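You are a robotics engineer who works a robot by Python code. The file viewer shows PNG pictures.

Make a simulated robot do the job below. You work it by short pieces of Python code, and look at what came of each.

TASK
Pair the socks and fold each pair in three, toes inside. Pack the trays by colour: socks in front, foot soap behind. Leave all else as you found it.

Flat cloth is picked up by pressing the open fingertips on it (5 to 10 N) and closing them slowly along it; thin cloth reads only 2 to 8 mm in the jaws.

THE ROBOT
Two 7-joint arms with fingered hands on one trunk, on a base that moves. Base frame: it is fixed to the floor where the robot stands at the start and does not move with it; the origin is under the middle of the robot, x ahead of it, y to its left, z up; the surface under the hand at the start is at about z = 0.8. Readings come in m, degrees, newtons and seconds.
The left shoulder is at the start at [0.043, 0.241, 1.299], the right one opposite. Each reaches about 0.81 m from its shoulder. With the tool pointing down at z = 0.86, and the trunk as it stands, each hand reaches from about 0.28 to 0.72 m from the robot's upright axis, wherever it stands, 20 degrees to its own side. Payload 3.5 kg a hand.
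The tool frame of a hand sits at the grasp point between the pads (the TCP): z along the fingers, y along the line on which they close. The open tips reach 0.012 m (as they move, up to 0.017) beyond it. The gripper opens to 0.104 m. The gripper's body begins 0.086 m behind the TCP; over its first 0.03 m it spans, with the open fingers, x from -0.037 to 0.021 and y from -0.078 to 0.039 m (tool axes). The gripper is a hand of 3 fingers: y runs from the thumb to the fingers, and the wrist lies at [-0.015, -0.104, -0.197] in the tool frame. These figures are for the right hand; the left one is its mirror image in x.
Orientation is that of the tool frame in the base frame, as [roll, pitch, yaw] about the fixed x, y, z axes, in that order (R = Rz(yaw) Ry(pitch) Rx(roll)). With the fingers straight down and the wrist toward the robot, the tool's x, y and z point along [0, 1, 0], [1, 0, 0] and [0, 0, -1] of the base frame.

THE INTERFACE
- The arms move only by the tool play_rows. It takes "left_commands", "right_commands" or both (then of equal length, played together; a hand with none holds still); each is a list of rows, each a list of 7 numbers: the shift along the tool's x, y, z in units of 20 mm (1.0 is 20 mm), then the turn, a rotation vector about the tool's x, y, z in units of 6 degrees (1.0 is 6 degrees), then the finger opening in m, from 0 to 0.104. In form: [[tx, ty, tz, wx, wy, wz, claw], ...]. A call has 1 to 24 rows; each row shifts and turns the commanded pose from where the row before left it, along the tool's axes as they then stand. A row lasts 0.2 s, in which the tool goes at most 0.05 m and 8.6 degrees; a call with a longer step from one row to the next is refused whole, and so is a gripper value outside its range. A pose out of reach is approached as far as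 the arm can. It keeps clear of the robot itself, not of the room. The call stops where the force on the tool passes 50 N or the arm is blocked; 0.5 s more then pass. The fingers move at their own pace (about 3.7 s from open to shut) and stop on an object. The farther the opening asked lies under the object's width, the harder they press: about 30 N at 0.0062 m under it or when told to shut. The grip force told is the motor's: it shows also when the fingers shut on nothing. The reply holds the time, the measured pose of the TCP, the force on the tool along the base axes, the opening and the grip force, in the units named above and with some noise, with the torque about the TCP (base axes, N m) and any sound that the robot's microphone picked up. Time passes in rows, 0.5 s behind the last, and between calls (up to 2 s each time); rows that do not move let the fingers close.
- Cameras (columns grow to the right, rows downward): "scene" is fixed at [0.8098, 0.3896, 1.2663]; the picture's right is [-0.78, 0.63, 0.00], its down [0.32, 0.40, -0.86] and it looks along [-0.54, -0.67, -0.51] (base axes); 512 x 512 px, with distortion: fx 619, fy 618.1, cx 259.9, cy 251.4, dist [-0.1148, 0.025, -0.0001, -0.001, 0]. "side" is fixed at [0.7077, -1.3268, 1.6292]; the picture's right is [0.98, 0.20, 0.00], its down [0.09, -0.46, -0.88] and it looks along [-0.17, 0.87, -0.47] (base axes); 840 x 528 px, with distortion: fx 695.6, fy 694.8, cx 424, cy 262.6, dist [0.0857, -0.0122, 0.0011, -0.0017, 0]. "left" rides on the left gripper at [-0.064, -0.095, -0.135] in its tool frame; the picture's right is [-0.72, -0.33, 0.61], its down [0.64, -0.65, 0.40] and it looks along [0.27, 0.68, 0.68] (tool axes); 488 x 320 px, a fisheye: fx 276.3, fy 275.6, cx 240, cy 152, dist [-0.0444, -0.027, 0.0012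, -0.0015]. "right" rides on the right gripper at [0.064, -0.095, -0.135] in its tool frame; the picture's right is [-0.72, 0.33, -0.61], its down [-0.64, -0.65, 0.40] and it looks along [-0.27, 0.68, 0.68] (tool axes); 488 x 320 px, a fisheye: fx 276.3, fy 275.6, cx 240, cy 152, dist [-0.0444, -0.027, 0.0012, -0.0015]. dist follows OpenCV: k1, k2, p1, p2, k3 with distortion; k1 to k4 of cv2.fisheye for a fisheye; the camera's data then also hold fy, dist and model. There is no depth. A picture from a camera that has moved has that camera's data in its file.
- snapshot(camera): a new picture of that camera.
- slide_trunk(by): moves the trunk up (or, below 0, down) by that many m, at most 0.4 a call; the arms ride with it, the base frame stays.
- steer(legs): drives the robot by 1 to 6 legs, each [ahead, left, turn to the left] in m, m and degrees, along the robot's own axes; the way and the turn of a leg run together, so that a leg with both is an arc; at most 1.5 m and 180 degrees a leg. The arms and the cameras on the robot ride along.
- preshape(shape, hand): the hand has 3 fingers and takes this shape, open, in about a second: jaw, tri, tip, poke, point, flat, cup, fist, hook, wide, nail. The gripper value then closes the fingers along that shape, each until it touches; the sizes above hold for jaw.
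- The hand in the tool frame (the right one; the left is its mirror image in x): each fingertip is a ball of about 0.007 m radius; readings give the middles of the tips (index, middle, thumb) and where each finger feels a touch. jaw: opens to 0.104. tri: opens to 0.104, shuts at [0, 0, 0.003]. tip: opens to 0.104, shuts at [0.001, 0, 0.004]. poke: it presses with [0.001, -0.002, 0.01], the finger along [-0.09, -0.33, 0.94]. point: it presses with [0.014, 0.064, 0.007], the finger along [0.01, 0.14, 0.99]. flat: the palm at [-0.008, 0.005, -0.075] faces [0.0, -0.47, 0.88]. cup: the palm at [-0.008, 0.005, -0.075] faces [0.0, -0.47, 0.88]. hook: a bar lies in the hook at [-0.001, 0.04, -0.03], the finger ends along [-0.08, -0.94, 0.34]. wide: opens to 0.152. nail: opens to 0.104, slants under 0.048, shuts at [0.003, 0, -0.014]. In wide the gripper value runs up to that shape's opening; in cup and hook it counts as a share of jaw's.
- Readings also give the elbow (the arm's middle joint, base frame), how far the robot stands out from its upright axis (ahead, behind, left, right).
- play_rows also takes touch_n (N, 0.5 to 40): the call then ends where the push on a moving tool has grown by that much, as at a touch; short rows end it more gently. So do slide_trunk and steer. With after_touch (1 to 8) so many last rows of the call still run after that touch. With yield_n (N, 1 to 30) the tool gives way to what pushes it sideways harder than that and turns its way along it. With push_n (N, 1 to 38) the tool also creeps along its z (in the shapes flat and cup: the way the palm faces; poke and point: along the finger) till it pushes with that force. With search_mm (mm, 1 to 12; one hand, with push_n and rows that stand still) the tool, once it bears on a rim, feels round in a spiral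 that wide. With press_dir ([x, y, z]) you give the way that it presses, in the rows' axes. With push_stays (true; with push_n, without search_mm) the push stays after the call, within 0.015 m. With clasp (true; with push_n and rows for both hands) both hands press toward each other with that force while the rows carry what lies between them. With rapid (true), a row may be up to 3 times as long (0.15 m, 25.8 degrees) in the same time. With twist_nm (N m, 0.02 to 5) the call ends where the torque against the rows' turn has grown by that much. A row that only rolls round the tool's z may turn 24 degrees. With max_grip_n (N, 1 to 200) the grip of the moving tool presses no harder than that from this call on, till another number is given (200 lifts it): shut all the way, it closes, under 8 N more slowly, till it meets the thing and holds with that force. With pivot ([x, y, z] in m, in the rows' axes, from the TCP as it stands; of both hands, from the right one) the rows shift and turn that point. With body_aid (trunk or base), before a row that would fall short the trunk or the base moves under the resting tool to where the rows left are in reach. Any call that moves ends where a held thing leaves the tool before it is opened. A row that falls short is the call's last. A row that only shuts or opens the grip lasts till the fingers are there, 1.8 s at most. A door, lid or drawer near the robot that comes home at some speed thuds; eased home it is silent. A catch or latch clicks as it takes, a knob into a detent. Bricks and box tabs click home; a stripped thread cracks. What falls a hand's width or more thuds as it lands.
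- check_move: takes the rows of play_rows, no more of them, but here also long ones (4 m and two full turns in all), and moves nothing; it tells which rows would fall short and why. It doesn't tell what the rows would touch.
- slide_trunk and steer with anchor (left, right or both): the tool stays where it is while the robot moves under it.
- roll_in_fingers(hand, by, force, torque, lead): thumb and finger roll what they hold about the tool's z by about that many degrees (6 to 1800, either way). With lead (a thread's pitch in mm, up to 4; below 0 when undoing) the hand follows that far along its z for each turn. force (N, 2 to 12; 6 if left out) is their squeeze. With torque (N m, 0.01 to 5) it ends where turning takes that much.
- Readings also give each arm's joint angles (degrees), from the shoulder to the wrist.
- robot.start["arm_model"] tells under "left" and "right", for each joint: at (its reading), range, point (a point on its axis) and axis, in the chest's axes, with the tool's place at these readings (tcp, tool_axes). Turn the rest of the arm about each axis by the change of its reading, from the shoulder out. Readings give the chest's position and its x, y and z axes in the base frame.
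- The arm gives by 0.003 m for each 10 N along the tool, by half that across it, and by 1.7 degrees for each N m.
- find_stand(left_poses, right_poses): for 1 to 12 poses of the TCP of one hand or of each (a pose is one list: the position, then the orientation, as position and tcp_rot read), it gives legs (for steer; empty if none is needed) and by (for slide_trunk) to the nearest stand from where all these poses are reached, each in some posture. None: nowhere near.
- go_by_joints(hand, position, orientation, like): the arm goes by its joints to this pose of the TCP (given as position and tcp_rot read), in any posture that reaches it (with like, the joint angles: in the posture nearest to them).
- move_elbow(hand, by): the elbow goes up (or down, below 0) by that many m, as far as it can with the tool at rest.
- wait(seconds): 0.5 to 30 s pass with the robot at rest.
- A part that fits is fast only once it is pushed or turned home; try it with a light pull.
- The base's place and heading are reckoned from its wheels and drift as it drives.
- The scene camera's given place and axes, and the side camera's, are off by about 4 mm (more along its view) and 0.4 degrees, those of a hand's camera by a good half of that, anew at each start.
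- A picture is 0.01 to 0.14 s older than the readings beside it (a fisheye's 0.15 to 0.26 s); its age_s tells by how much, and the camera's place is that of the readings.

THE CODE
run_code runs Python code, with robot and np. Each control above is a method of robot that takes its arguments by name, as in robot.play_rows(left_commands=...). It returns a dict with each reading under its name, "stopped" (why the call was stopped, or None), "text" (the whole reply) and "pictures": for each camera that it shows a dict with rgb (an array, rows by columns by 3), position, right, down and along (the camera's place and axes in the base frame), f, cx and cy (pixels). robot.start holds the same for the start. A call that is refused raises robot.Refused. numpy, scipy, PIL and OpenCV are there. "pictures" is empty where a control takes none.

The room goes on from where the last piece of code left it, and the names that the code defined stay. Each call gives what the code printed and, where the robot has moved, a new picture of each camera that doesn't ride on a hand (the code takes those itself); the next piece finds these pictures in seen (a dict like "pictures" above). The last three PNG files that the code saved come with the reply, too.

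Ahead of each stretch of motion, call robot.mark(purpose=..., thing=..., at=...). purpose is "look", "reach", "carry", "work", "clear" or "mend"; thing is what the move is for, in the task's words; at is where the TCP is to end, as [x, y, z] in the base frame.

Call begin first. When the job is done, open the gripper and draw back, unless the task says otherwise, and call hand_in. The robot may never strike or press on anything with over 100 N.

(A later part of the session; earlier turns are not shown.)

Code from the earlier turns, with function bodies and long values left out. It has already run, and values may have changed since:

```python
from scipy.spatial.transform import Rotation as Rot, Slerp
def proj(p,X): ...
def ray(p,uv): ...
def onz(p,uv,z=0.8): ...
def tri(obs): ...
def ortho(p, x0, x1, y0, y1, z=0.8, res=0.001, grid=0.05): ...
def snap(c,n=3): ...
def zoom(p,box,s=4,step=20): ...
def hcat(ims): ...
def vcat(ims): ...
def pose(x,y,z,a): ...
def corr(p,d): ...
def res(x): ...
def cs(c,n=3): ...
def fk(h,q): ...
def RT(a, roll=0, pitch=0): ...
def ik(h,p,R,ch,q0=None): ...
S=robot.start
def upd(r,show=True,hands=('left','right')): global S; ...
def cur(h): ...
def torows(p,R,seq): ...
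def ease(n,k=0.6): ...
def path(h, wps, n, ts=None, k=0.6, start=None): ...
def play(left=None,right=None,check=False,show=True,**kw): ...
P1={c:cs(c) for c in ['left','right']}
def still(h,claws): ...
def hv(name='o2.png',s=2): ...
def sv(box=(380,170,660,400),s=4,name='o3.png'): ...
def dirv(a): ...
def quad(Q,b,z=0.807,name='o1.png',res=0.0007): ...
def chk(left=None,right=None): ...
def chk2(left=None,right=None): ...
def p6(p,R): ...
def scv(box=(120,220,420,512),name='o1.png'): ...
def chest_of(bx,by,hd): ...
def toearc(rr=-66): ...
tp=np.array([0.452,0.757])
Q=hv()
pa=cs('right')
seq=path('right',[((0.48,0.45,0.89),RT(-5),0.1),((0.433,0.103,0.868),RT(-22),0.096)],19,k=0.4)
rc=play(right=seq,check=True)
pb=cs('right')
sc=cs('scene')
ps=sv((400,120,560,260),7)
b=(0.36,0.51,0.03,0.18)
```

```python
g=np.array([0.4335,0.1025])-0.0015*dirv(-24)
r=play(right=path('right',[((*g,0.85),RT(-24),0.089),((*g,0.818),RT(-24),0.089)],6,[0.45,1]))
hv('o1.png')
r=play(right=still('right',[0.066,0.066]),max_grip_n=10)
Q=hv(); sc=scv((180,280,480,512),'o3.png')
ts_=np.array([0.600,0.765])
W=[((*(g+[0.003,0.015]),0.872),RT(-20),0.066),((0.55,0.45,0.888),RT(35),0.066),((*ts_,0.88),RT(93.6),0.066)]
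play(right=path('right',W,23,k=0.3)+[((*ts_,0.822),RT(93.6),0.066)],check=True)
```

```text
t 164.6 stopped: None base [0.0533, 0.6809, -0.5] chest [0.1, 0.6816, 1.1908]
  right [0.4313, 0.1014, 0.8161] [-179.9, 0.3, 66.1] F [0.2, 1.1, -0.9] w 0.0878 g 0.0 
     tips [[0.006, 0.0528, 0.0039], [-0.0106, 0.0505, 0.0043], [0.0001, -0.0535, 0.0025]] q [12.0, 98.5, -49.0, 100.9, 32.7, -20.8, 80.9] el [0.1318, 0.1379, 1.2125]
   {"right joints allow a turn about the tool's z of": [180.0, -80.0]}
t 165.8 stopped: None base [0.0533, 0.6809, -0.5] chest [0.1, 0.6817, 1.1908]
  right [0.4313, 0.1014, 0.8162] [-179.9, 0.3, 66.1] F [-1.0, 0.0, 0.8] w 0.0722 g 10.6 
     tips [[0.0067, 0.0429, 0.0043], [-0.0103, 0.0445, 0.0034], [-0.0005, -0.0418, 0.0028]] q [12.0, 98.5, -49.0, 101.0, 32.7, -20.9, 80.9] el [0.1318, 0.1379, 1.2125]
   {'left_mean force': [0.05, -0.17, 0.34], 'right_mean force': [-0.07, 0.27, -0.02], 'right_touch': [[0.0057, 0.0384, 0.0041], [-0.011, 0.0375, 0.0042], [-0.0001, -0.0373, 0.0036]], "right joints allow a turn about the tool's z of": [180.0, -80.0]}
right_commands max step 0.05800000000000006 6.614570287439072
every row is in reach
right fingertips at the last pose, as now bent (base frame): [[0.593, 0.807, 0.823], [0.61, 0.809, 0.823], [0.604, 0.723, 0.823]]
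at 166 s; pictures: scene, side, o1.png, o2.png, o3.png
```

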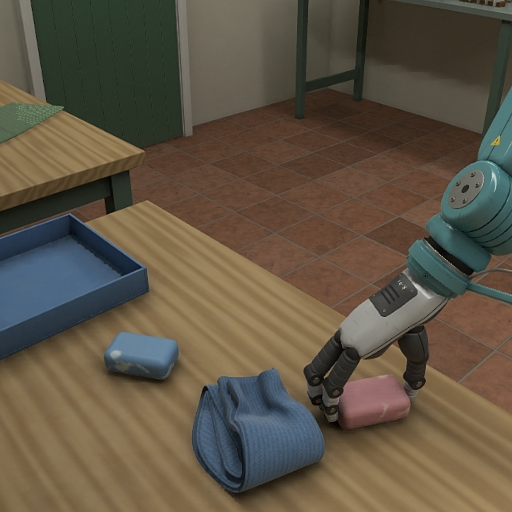

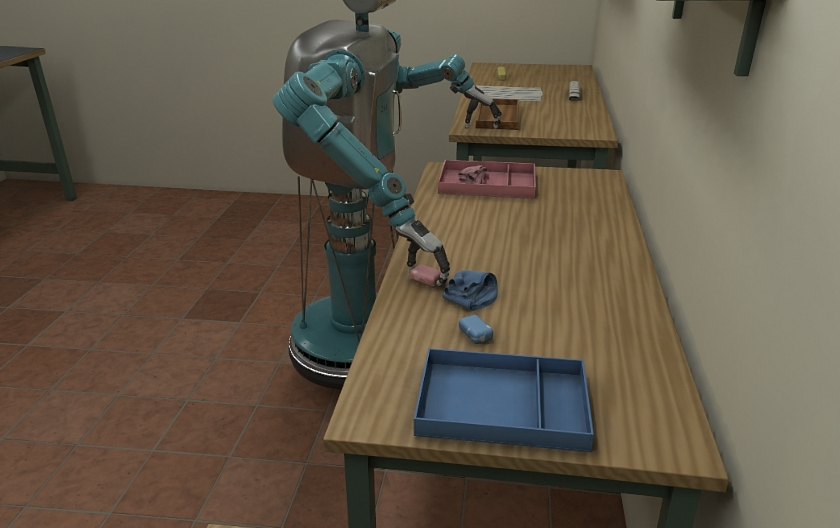

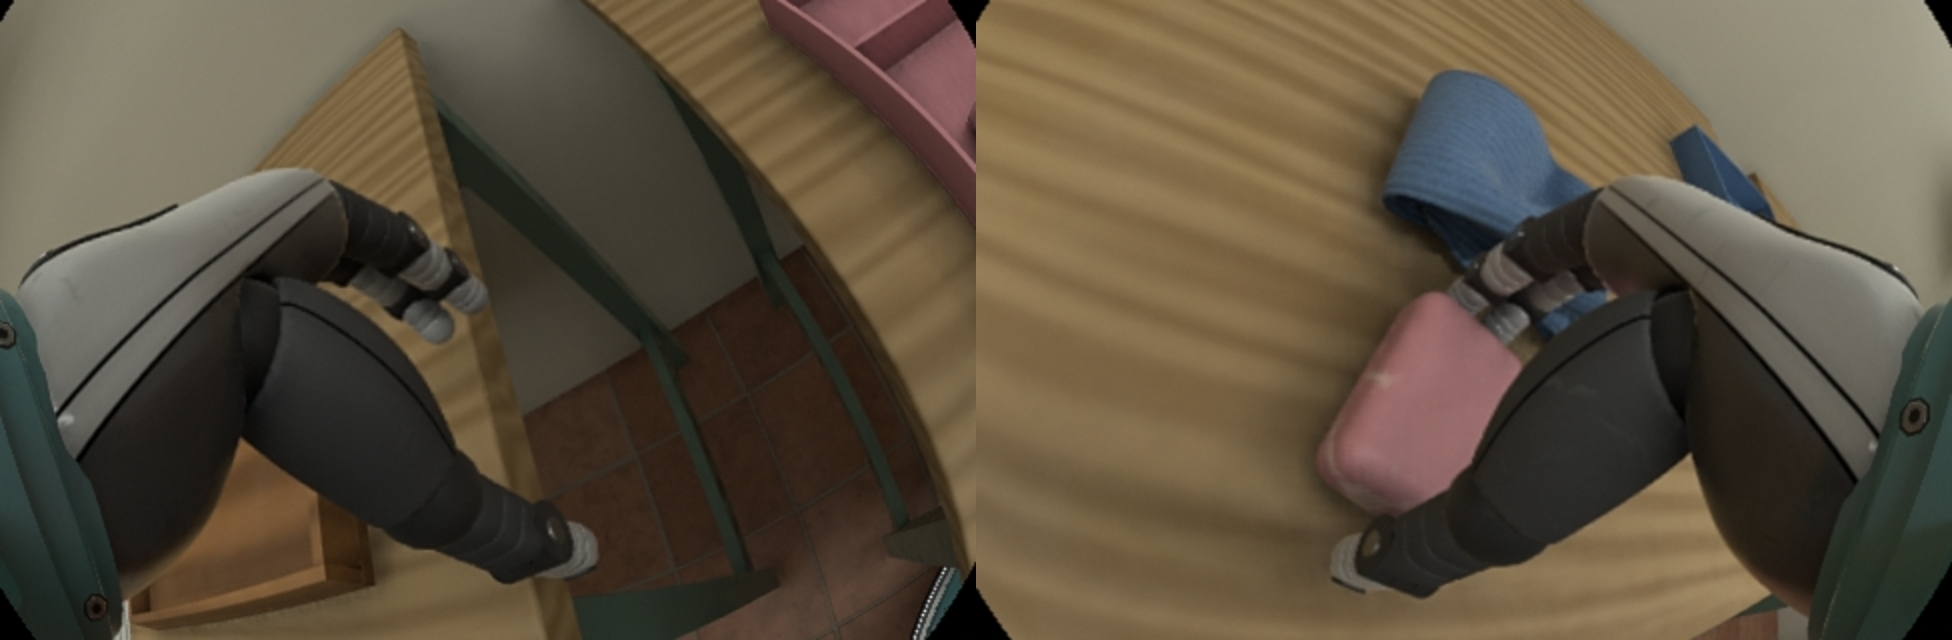

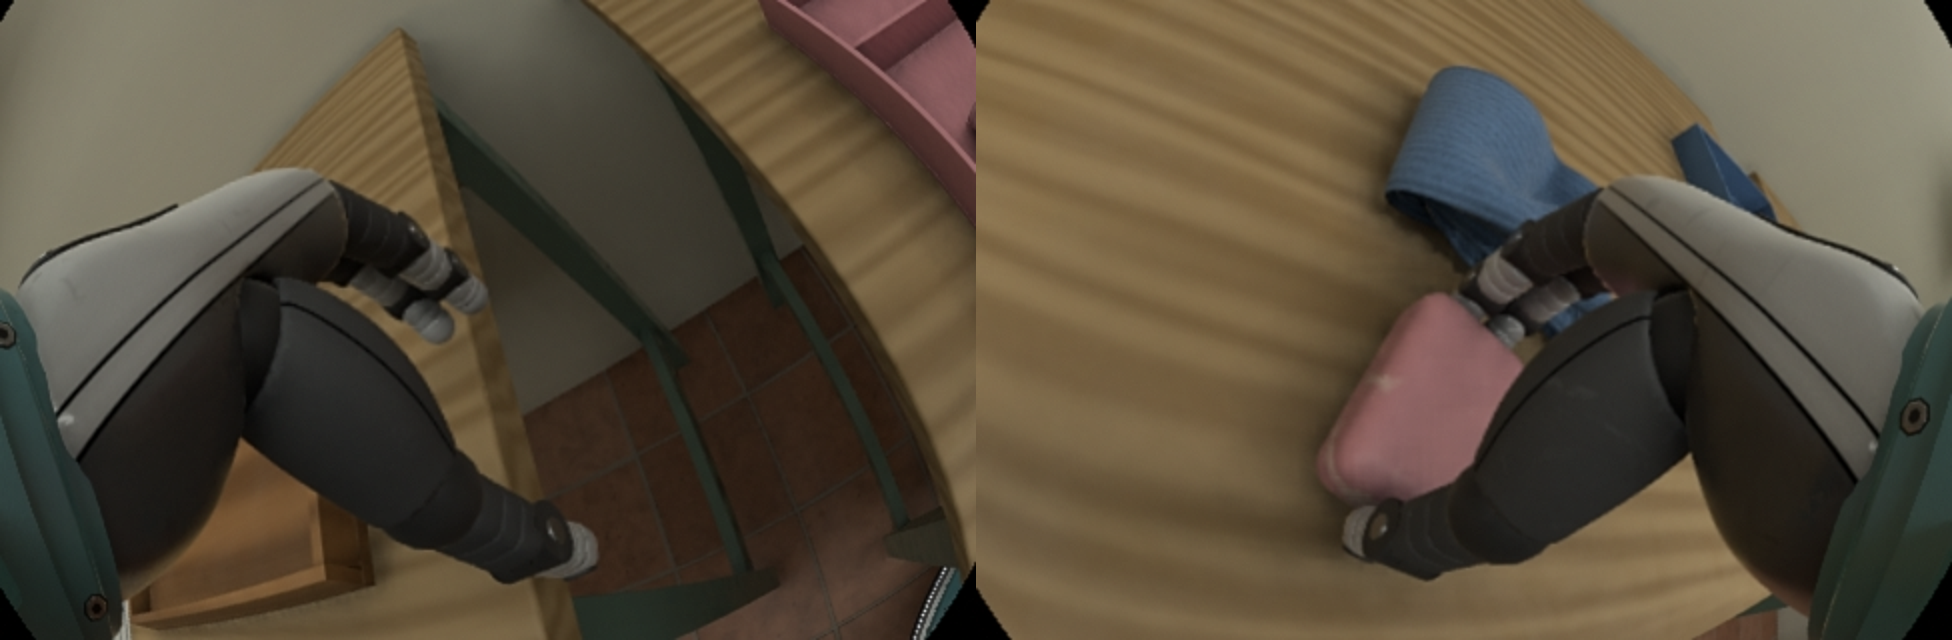

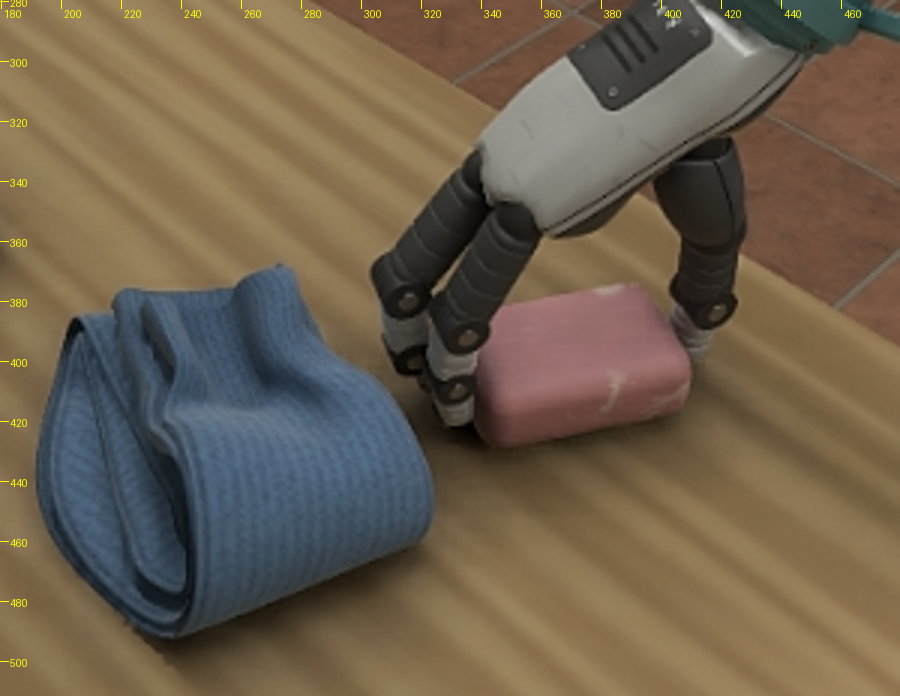

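```python
robot.mark(purpose='carry',thing='pink foot soap',at=[*ts_,0.82])
seq=path('right',W,24,[0.15,0.6,1],k=0.3)
rc=play(right=seq,check=True)
r=play(right=seq)
Q=hv(); ps=sv((400,120,560,260),7)
b=(0.3,0.7,0.6,0.95)
hcat([ortho(Q['right'],*b,z=z_,res=0.0005) for z_ in (0.84,0.89)]).save('o1.png')
```

```text
right_commands max step 0.04660610700976091 6.789392843364187
every row is in reach
right fingertips at the last pose, as now bent (base frame): [[0.593, 0.807, 0.88], [0.61, 0.809, 0.881], [0.604, 0.723, 0.881]]
t 172.5 stopped: None base [0.0533, 0.6808, -0.5] chest [0.1008, 0.6806, 1.1922]
  right [0.6033, 0.765, 0.8866] [179.6, 0.2, -176.3] F [0.8, 0.8, -0.5] w 0.0721 g 10.0 
     tips [[0.0067, 0.0429, 0.0043], [-0.0103, 0.0445, 0.0034], [-0.0005, -0.0418, 0.0028]] q [82.2, -3.4, -79.4, 42.7, 101.6, -62.9, -57.5] el [0.4091, 0.4853, 1.1122]
   {'right_touch': [[0.0061, 0.0377, 0.003], [-0.0111, 0.0381, 0.0042], [0.0001, -0.0363, 0.0031]], "right joints allow a turn about the tool's z of": [130.0, -10.0]}
at 172 s; pictures: scene, side, o2.png, o3.png, o1.png
```

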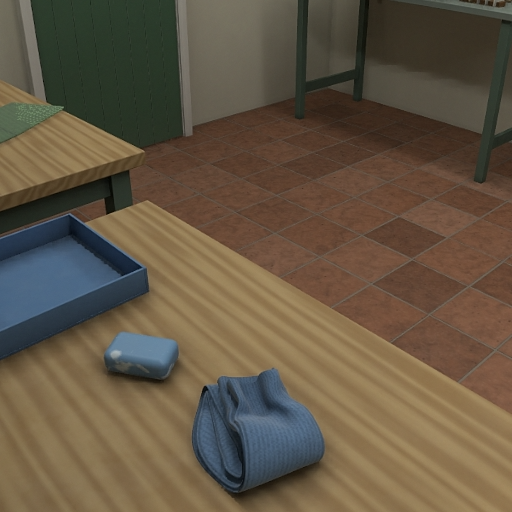

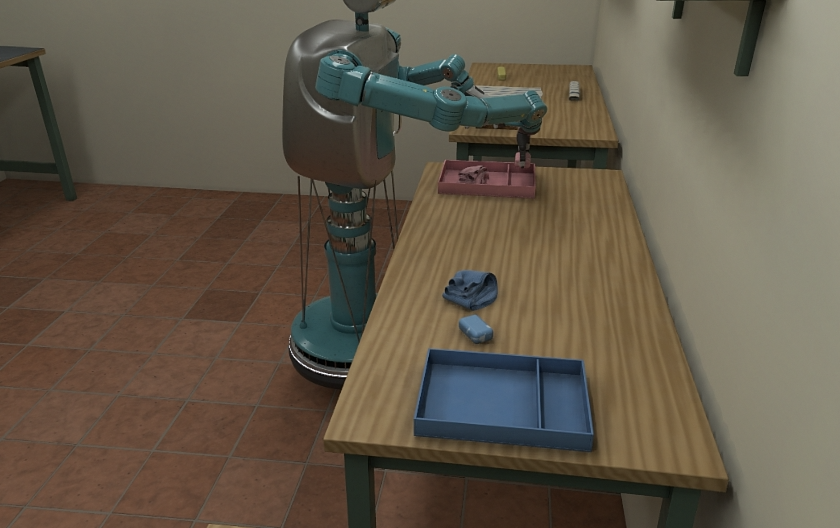

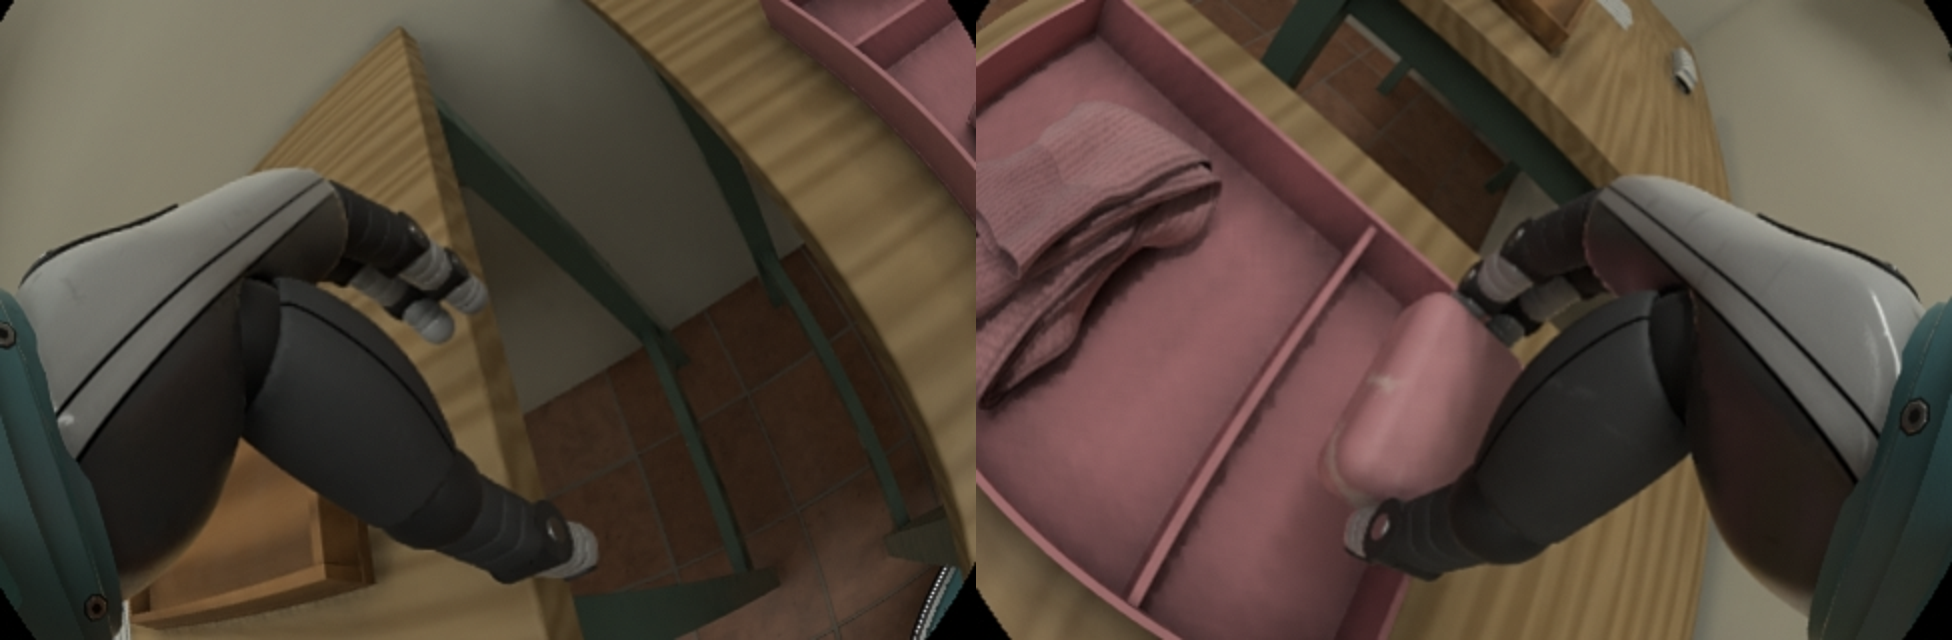

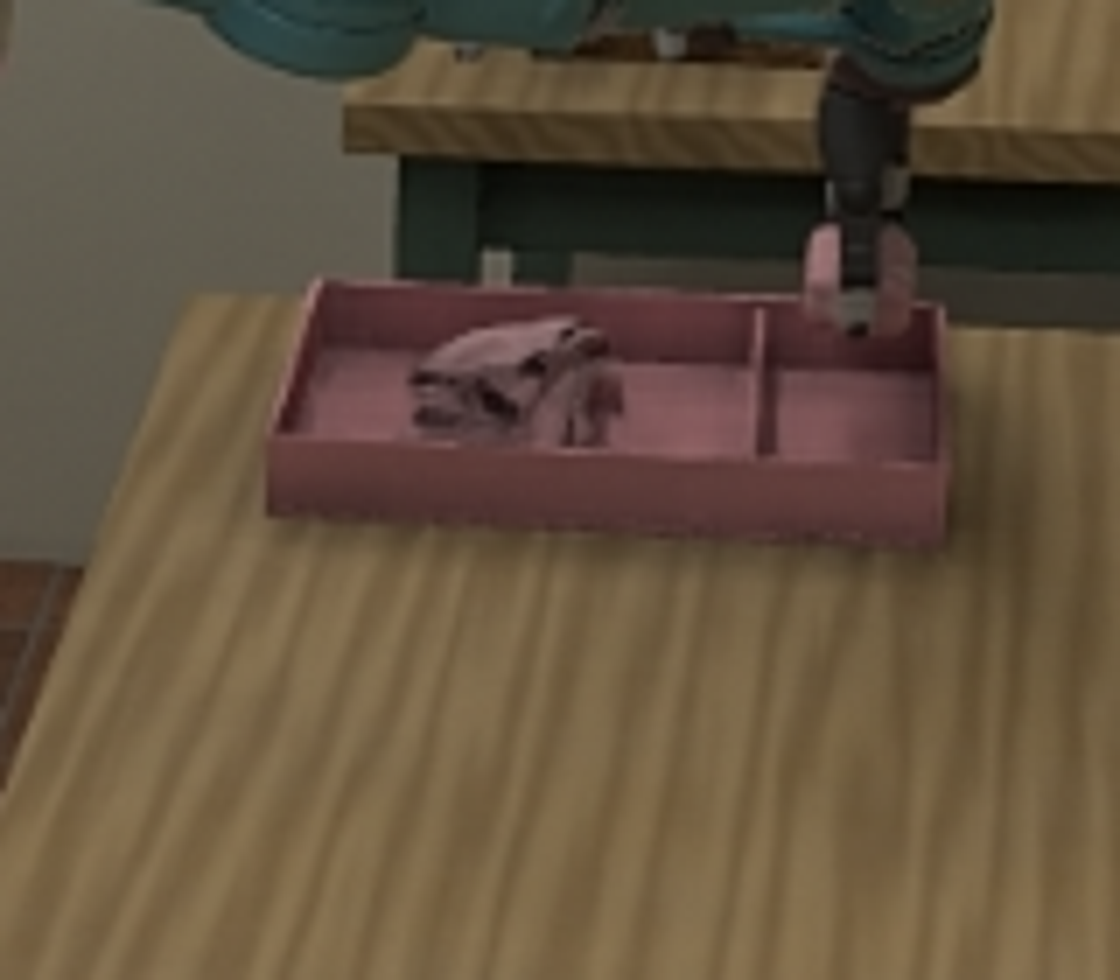

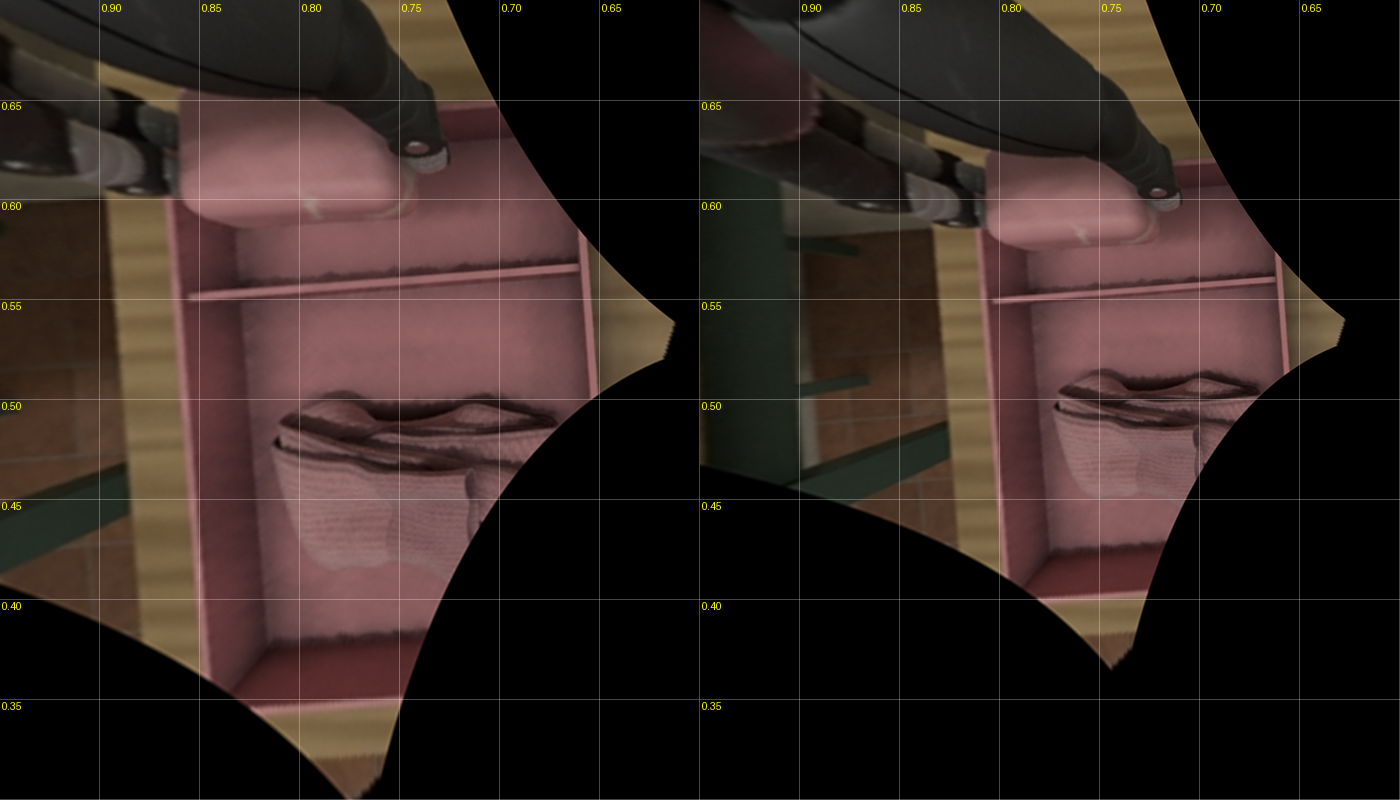

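```python
r=play(right=path('right',[((0.602,0.763,0.836),RT(93.6),0.066)],4))
p=cur('right')[0]
r=play(right=path('right',[((0.601,0.763,0.816),RT(93.6),0.066)],7,k=0),touch_n=2)
Q=hv()
```

```text
t 173.6 stopped: None base [0.0533, 0.6809, -0.5] chest [0.1007, 0.6811, 1.1921]
  right [0.6002, 0.7622, 0.8332] [-179.9, -0.1, -176.4] F [-0.5, 0.1, -0.9] w 0.0721 g 10.2 
     tips [[0.0067, 0.0429, 0.0043], [-0.0103, 0.0445, 0.0034], [-0.0005, -0.0418, 0.0028]] q [78.5, -7.1, -82.8, 33.3, 105.2, -59.8, -65.6] el [0.4012, 0.5056, 1.0938]
   {'right_touch': [[0.0062, 0.0373, 0.0046], [-0.0105, 0.0376, 0.0042], [0.0001, -0.0373, 0.0038]], "right joints allow a turn about the tool's z of": [30.0, 0.0]}
t 175.6 stopped: stopped in row 7 (right hand): the force on the tool changed by as much as was asked; the commanded pose now lies on the row's line, as far along as the tool got base [0.0533, 0.6809, -0.5] chest [0.1005, 0.681, 1.1921]
  right [0.6022, 0.761, 0.8208] [-179.8, -0.1, -176.4] F [0.0, -1.4, -1.1] w 0.0725 g 9.7 
     tips [[0.0067, 0.0429, 0.0043], [-0.0103, 0.0445, 0.0034], [-0.0005, -0.0418, 0.0028]] q [77.2, -9.4, -81.8, 28.3, 105.1, -59.8, -69.0] el [0.3935, 0.5134, 1.0895]
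   {'right_touch': [[0.0065, 0.0379, 0.0038], [-0.0117, 0.0378, 0.0037], [-0.0002, -0.0363, 0.0037]], "right joints allow a turn about the tool's z of": [30.0, 0.0], 'stopped in row 7 (right hand)': "the force on the tool changed by as much as was asked; the commanded pose now lies on the row's line, as far along as the tool got"}
at 176 s; pictures: scene, side, o2.png
```

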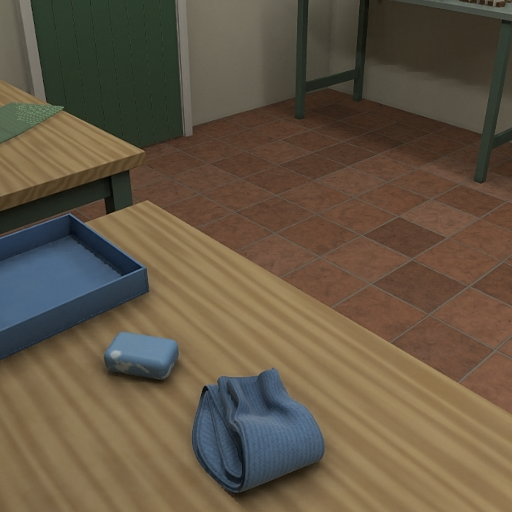

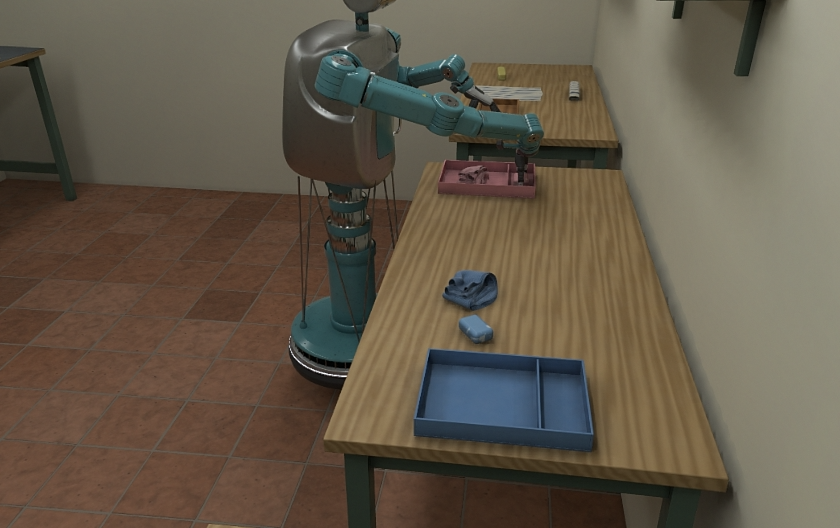

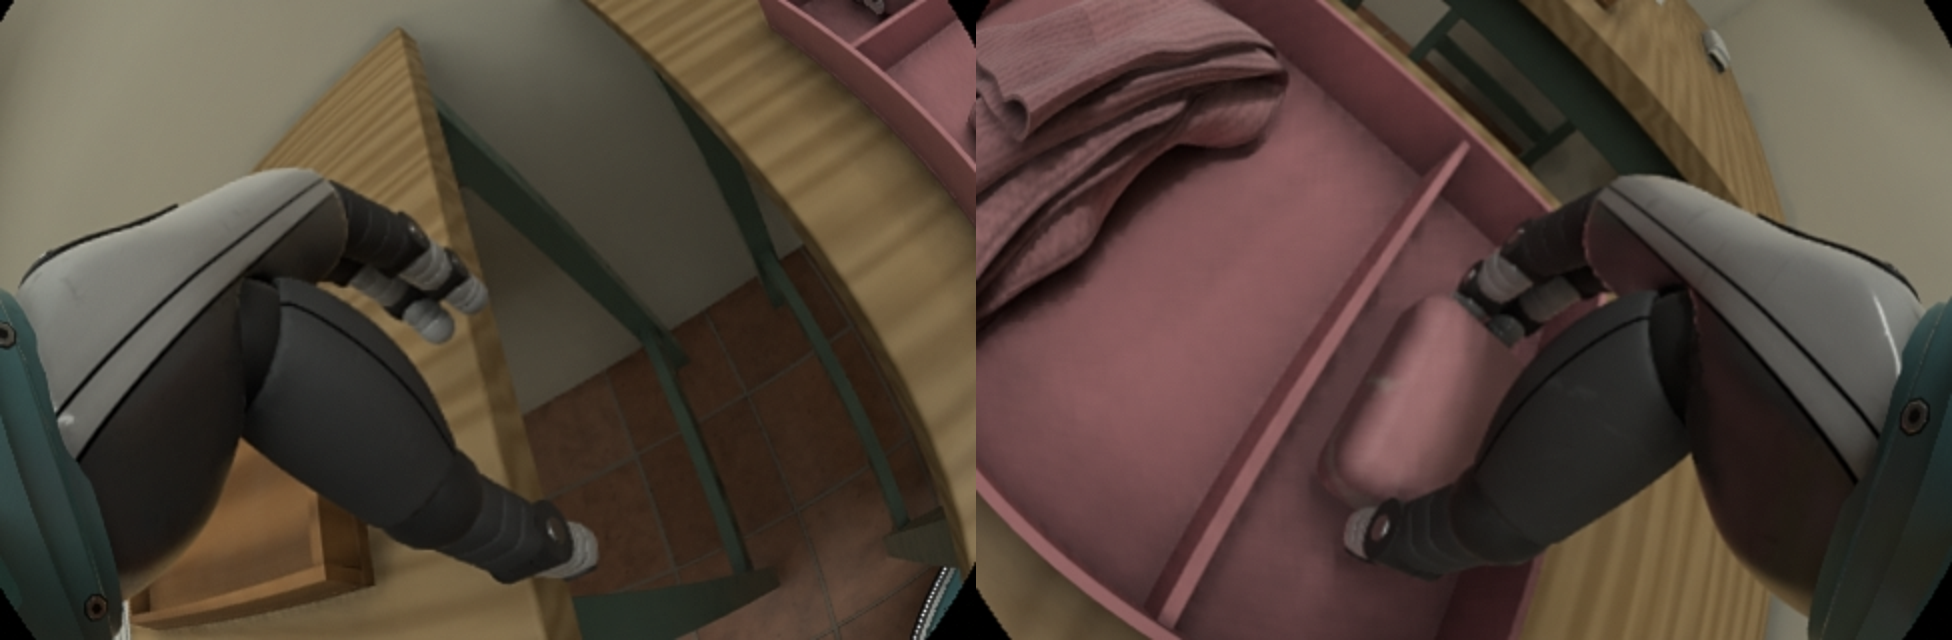

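```python
robot.mark(purpose='clear',thing='pink foot soap',at=[0.47,0.38,0.92])
p,R=cur('right')
seq=[(p,R,0.095)]+path('right',[((0.598,0.757,0.885),R,0.095)],4,start=(p,R,0.095),k=0.3)
r=play(right=seq)
pa=cs('right')
seq=path('right',[((0.565,0.67,0.905),RT(76),0.1)],5,k=0.2)
r=play(right=seq,show=False)
pb=cs('right')
seq=path('right',[((0.47,0.38,0.92),RT(15),0.1)],10,k=0.3); chk2(right=seq)
r=play(right=seq)
hcat([zoom(p_,(0,0,488,320),2,0) for p_ in (pa,pb)]).save('o2.png'); ps=sv((400,120,560,260),7)
zoom(pb,(0,0,300,200),5,0).save('o1.png')
for h,p,R in [('left',(0.548,0.062,0.815),RT(-18)),('left',(0.548,0.062,0.895),RT(-18)),('left',(0.61,-0.322,0.895),RT(3.6)),('left',(0.58,-0.105,0.815),RT(-52)),('left',(0.757,-0.31,0.82),RT(-86))]:
    q,e,el,w=ik(h,p,R,chest_of(0.12,-0.25,-17)); print('  ',h,p,q.round(0),round(e,1),el.round(2),w.round(2))
```

```text
t 178.0 stopped: None base [0.0533, 0.6809, -0.5] chest [0.1006, 0.6811, 1.1921]
  right [0.5951, 0.7583, 0.8856] [-179.9, -0.1, -176.4] F [0.4, 0.2, 0.2] w 0.095 g 0.0 
     tips [[0.006, 0.0541, 0.0036], [-0.0105, 0.0536, 0.003], [-0.0011, -0.0554, 0.0033]] q [82.3, -0.5, -81.6, 48.1, 102.1, -61.8, -54.6] el [0.4095, 0.4701, 1.1144]
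   {"right joints allow a turn about the tool's z of": [140.0, -10.0]}
7.0 every row is in reach
t 181.9 stopped: None base [0.0533, 0.6809, -0.5] chest [0.1001, 0.6807, 1.1921]
  right [0.4701, 0.3788, 0.9185] [179.8, -0.1, 104.8] F [-0.1, 0.7, 0.1] w 0.0991 g 0.2 
     tips [[0.0056, 0.0546, 0.0042], [-0.0103, 0.0568, 0.0042], [0.0004, -0.0588, 0.0019]] q [77.9, 83.1, -86.0, 133.1, 50.8, -51.6, 47.1] el [0.1748, 0.1457, 1.169]
   {"right joints allow a turn about the tool's z of": [120.0, -210.0]}
   left (0.548, 0.062, 0.815) [-26.  26.  35. 129.  45. -70.  -8.] 0.0 [-0.07  0.39 -0.25] [ 0.18  0.44 -0.15]
   left (0.548, 0.062, 0.895) [-28.  37.  44. 138.  54. -78.   3.] 0.0 [-0.07  0.44 -0.21] [ 0.17  0.44 -0.08]
   left (0.61, -0.322, 0.895) [  58.   18.  -64.  110.   16. -111.   83.] 0.0 [ 0.28  0.31 -0.15] [ 0.35  0.05 -0.05]
   left (0.58, -0.105, 0.815) [  2.  58. -14. 124.  51. -55.   1.] 0.0 [ 0.05  0.49 -0.17] [ 0.29  0.35 -0.14]
   left (0.757, -0.31, 0.82) [ 69.  17. -56.  44.  85. -63. -58.] 0.0 [ 0.3   0.31 -0.09] [ 0.57  0.24 -0.1 ]
at 182 s; pictures: scene, side, o2.png, o3.png, o1.png
```

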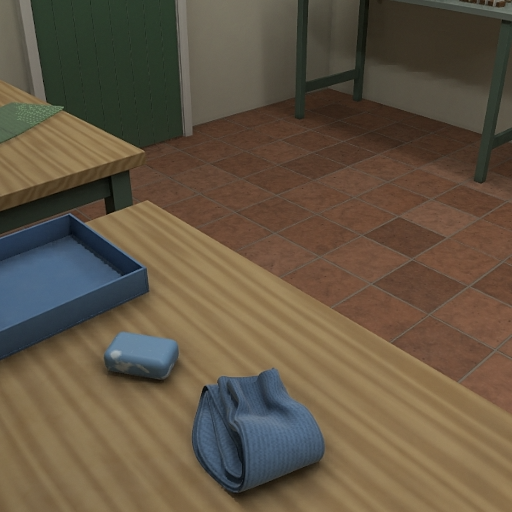

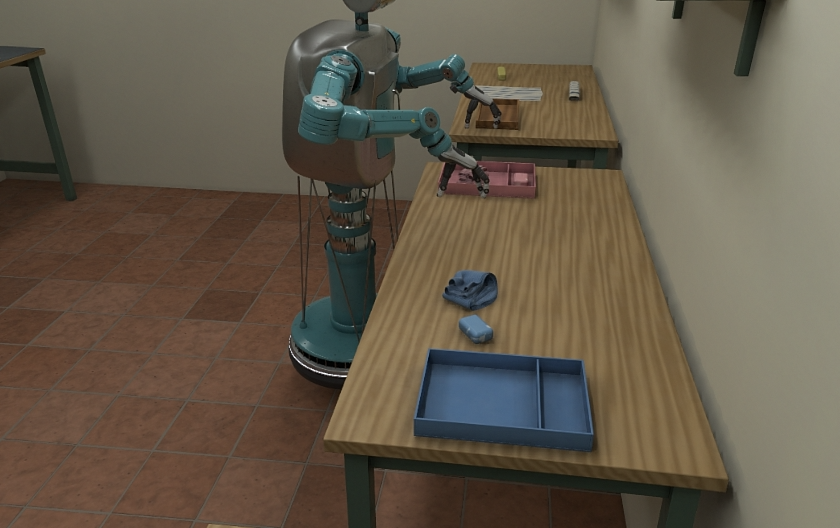

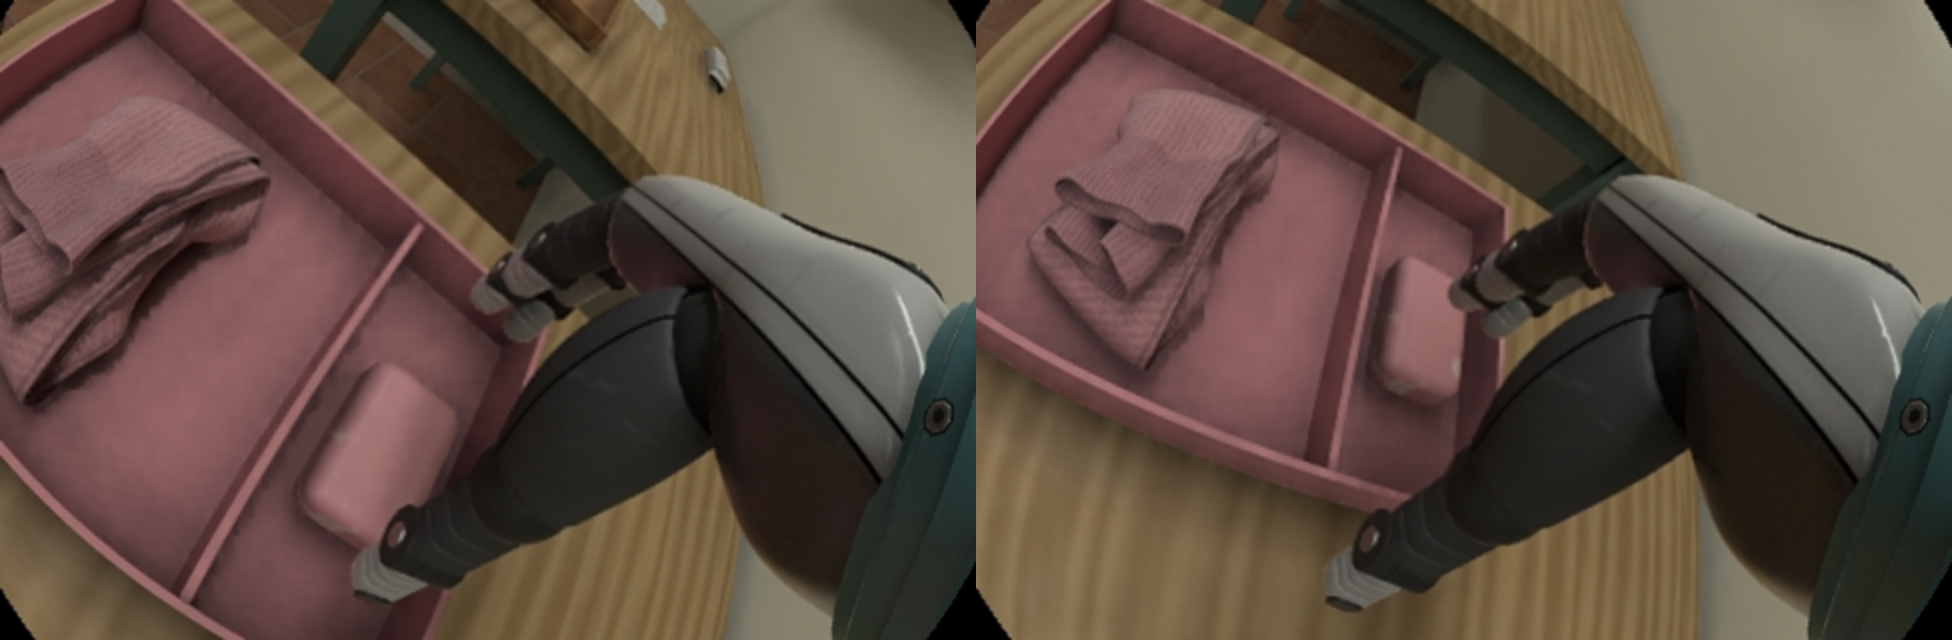

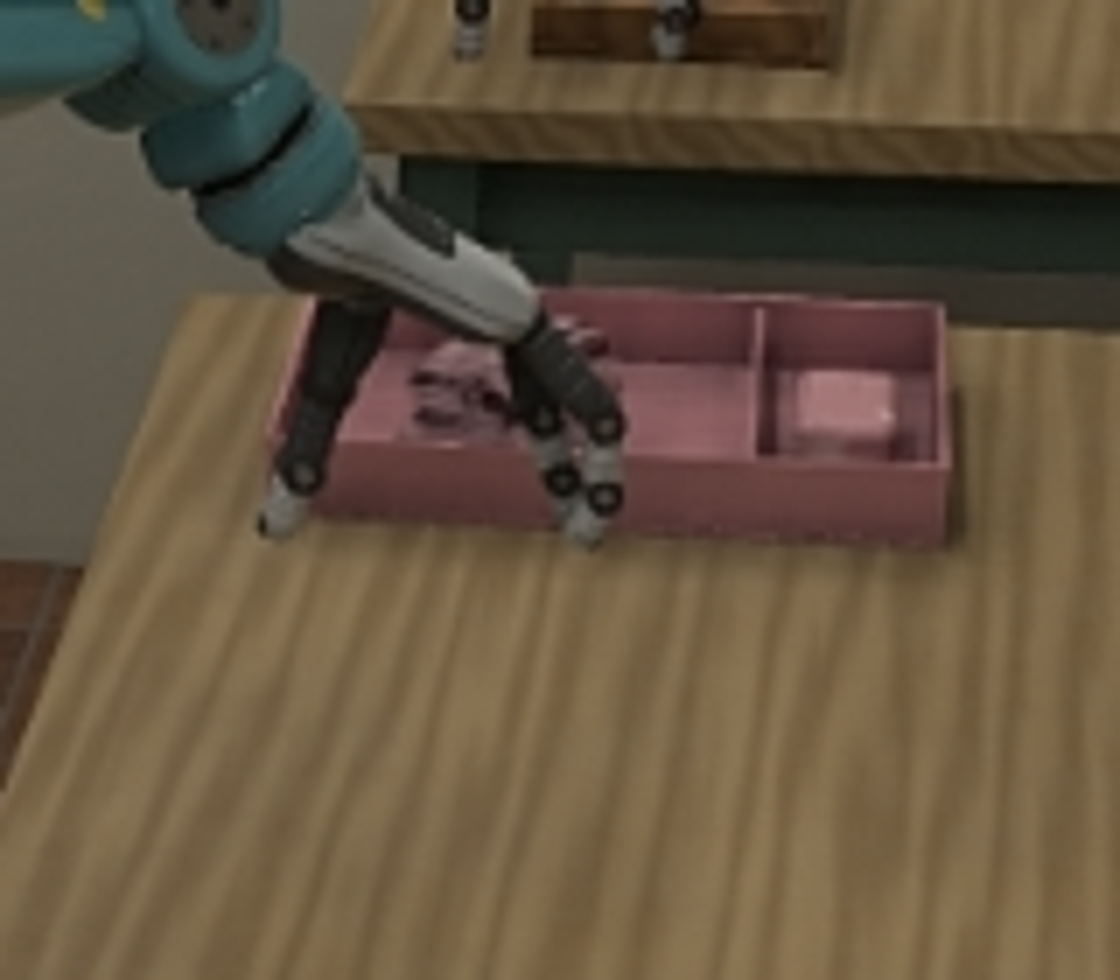

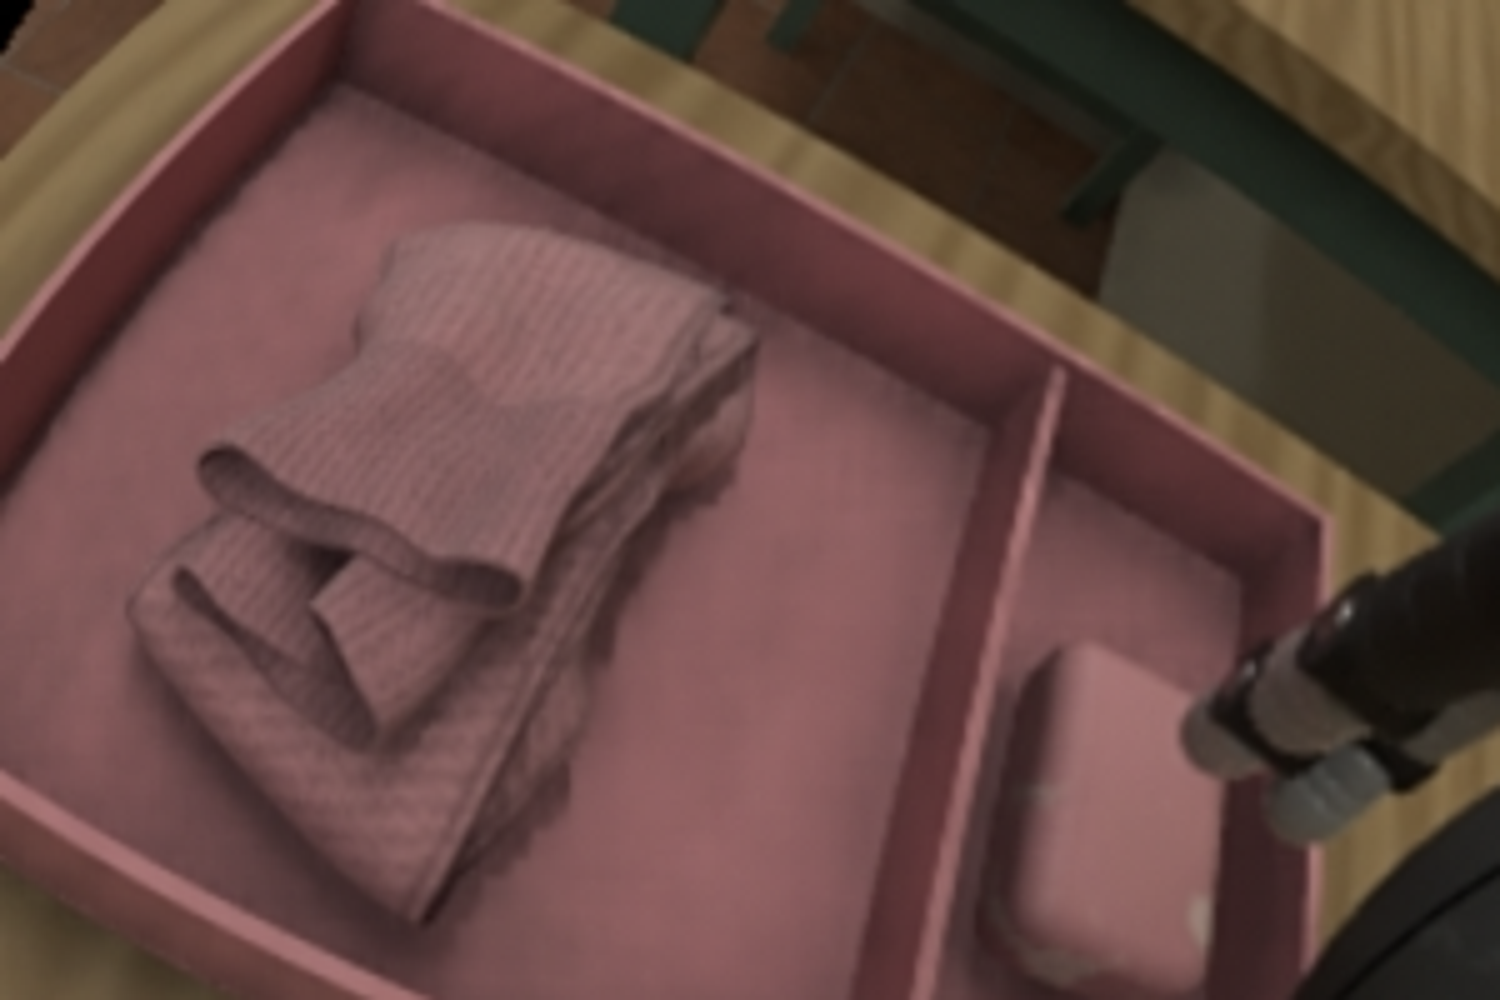

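```python
robot.mark(purpose='reach',thing='folded blue socks',at=[0.548,0.062,0.812])
def leg2(a,b_):
    th=b_[2]-a[2]; D=Rot.from_euler('z',-(a[2]+th/2),degrees=True).apply([b_[0]-a[0],b_[1]-a[1],0])[:2]
    return [float(D[0]),float(D[1]),float(th)]
a0=S['robot x, y, heading']; a1=(0.08,0.1,-0.5); a2=(0.12,-0.24,-17)
r=upd(robot.steer(legs=[leg2(a0,a1),leg2(a1,a2)]))
Q=hv(); b=(0.42,0.72,-0.25,0.18); quad(Q,b,z=0.815,res=0.0006)
```

```text
t 187.3 stopped: None base [0.1151, -0.231, -16.6] chest [0.165, -0.2479, 1.1924]
  left [0.5933, 0.0313, 0.8973] [179.8, 0.1, 87.8] F [0.3, -0.6, -0.3] w 0.0866 g 0.0 
     tips [[-0.0068, 0.0495, 0.0046], [0.0108, 0.05, 0.0052], [0.0001, -0.0513, 0.0033]] q [-14.5, 53.2, 18.0, 137.5, 35.2, -80.5, 41.7] el [0.284, 0.2284, 1.0191]
  right [0.4362, -0.6377, 0.919] [180.0, -0.2, 88.9] F [0.3, -1.1, 1.3] w 0.0991 g 0.2 
     tips [[0.0056, 0.0546, 0.0042], [-0.0103, 0.0568, 0.0042], [0.0004, -0.0588, 0.0019]] q [78.0, 83.0, -85.9, 133.1, 50.9, -51.8, 47.0] el [0.0937, -0.7844, 1.1694]
at 187 s; pictures: scene, side, o2.png, o1.png
```

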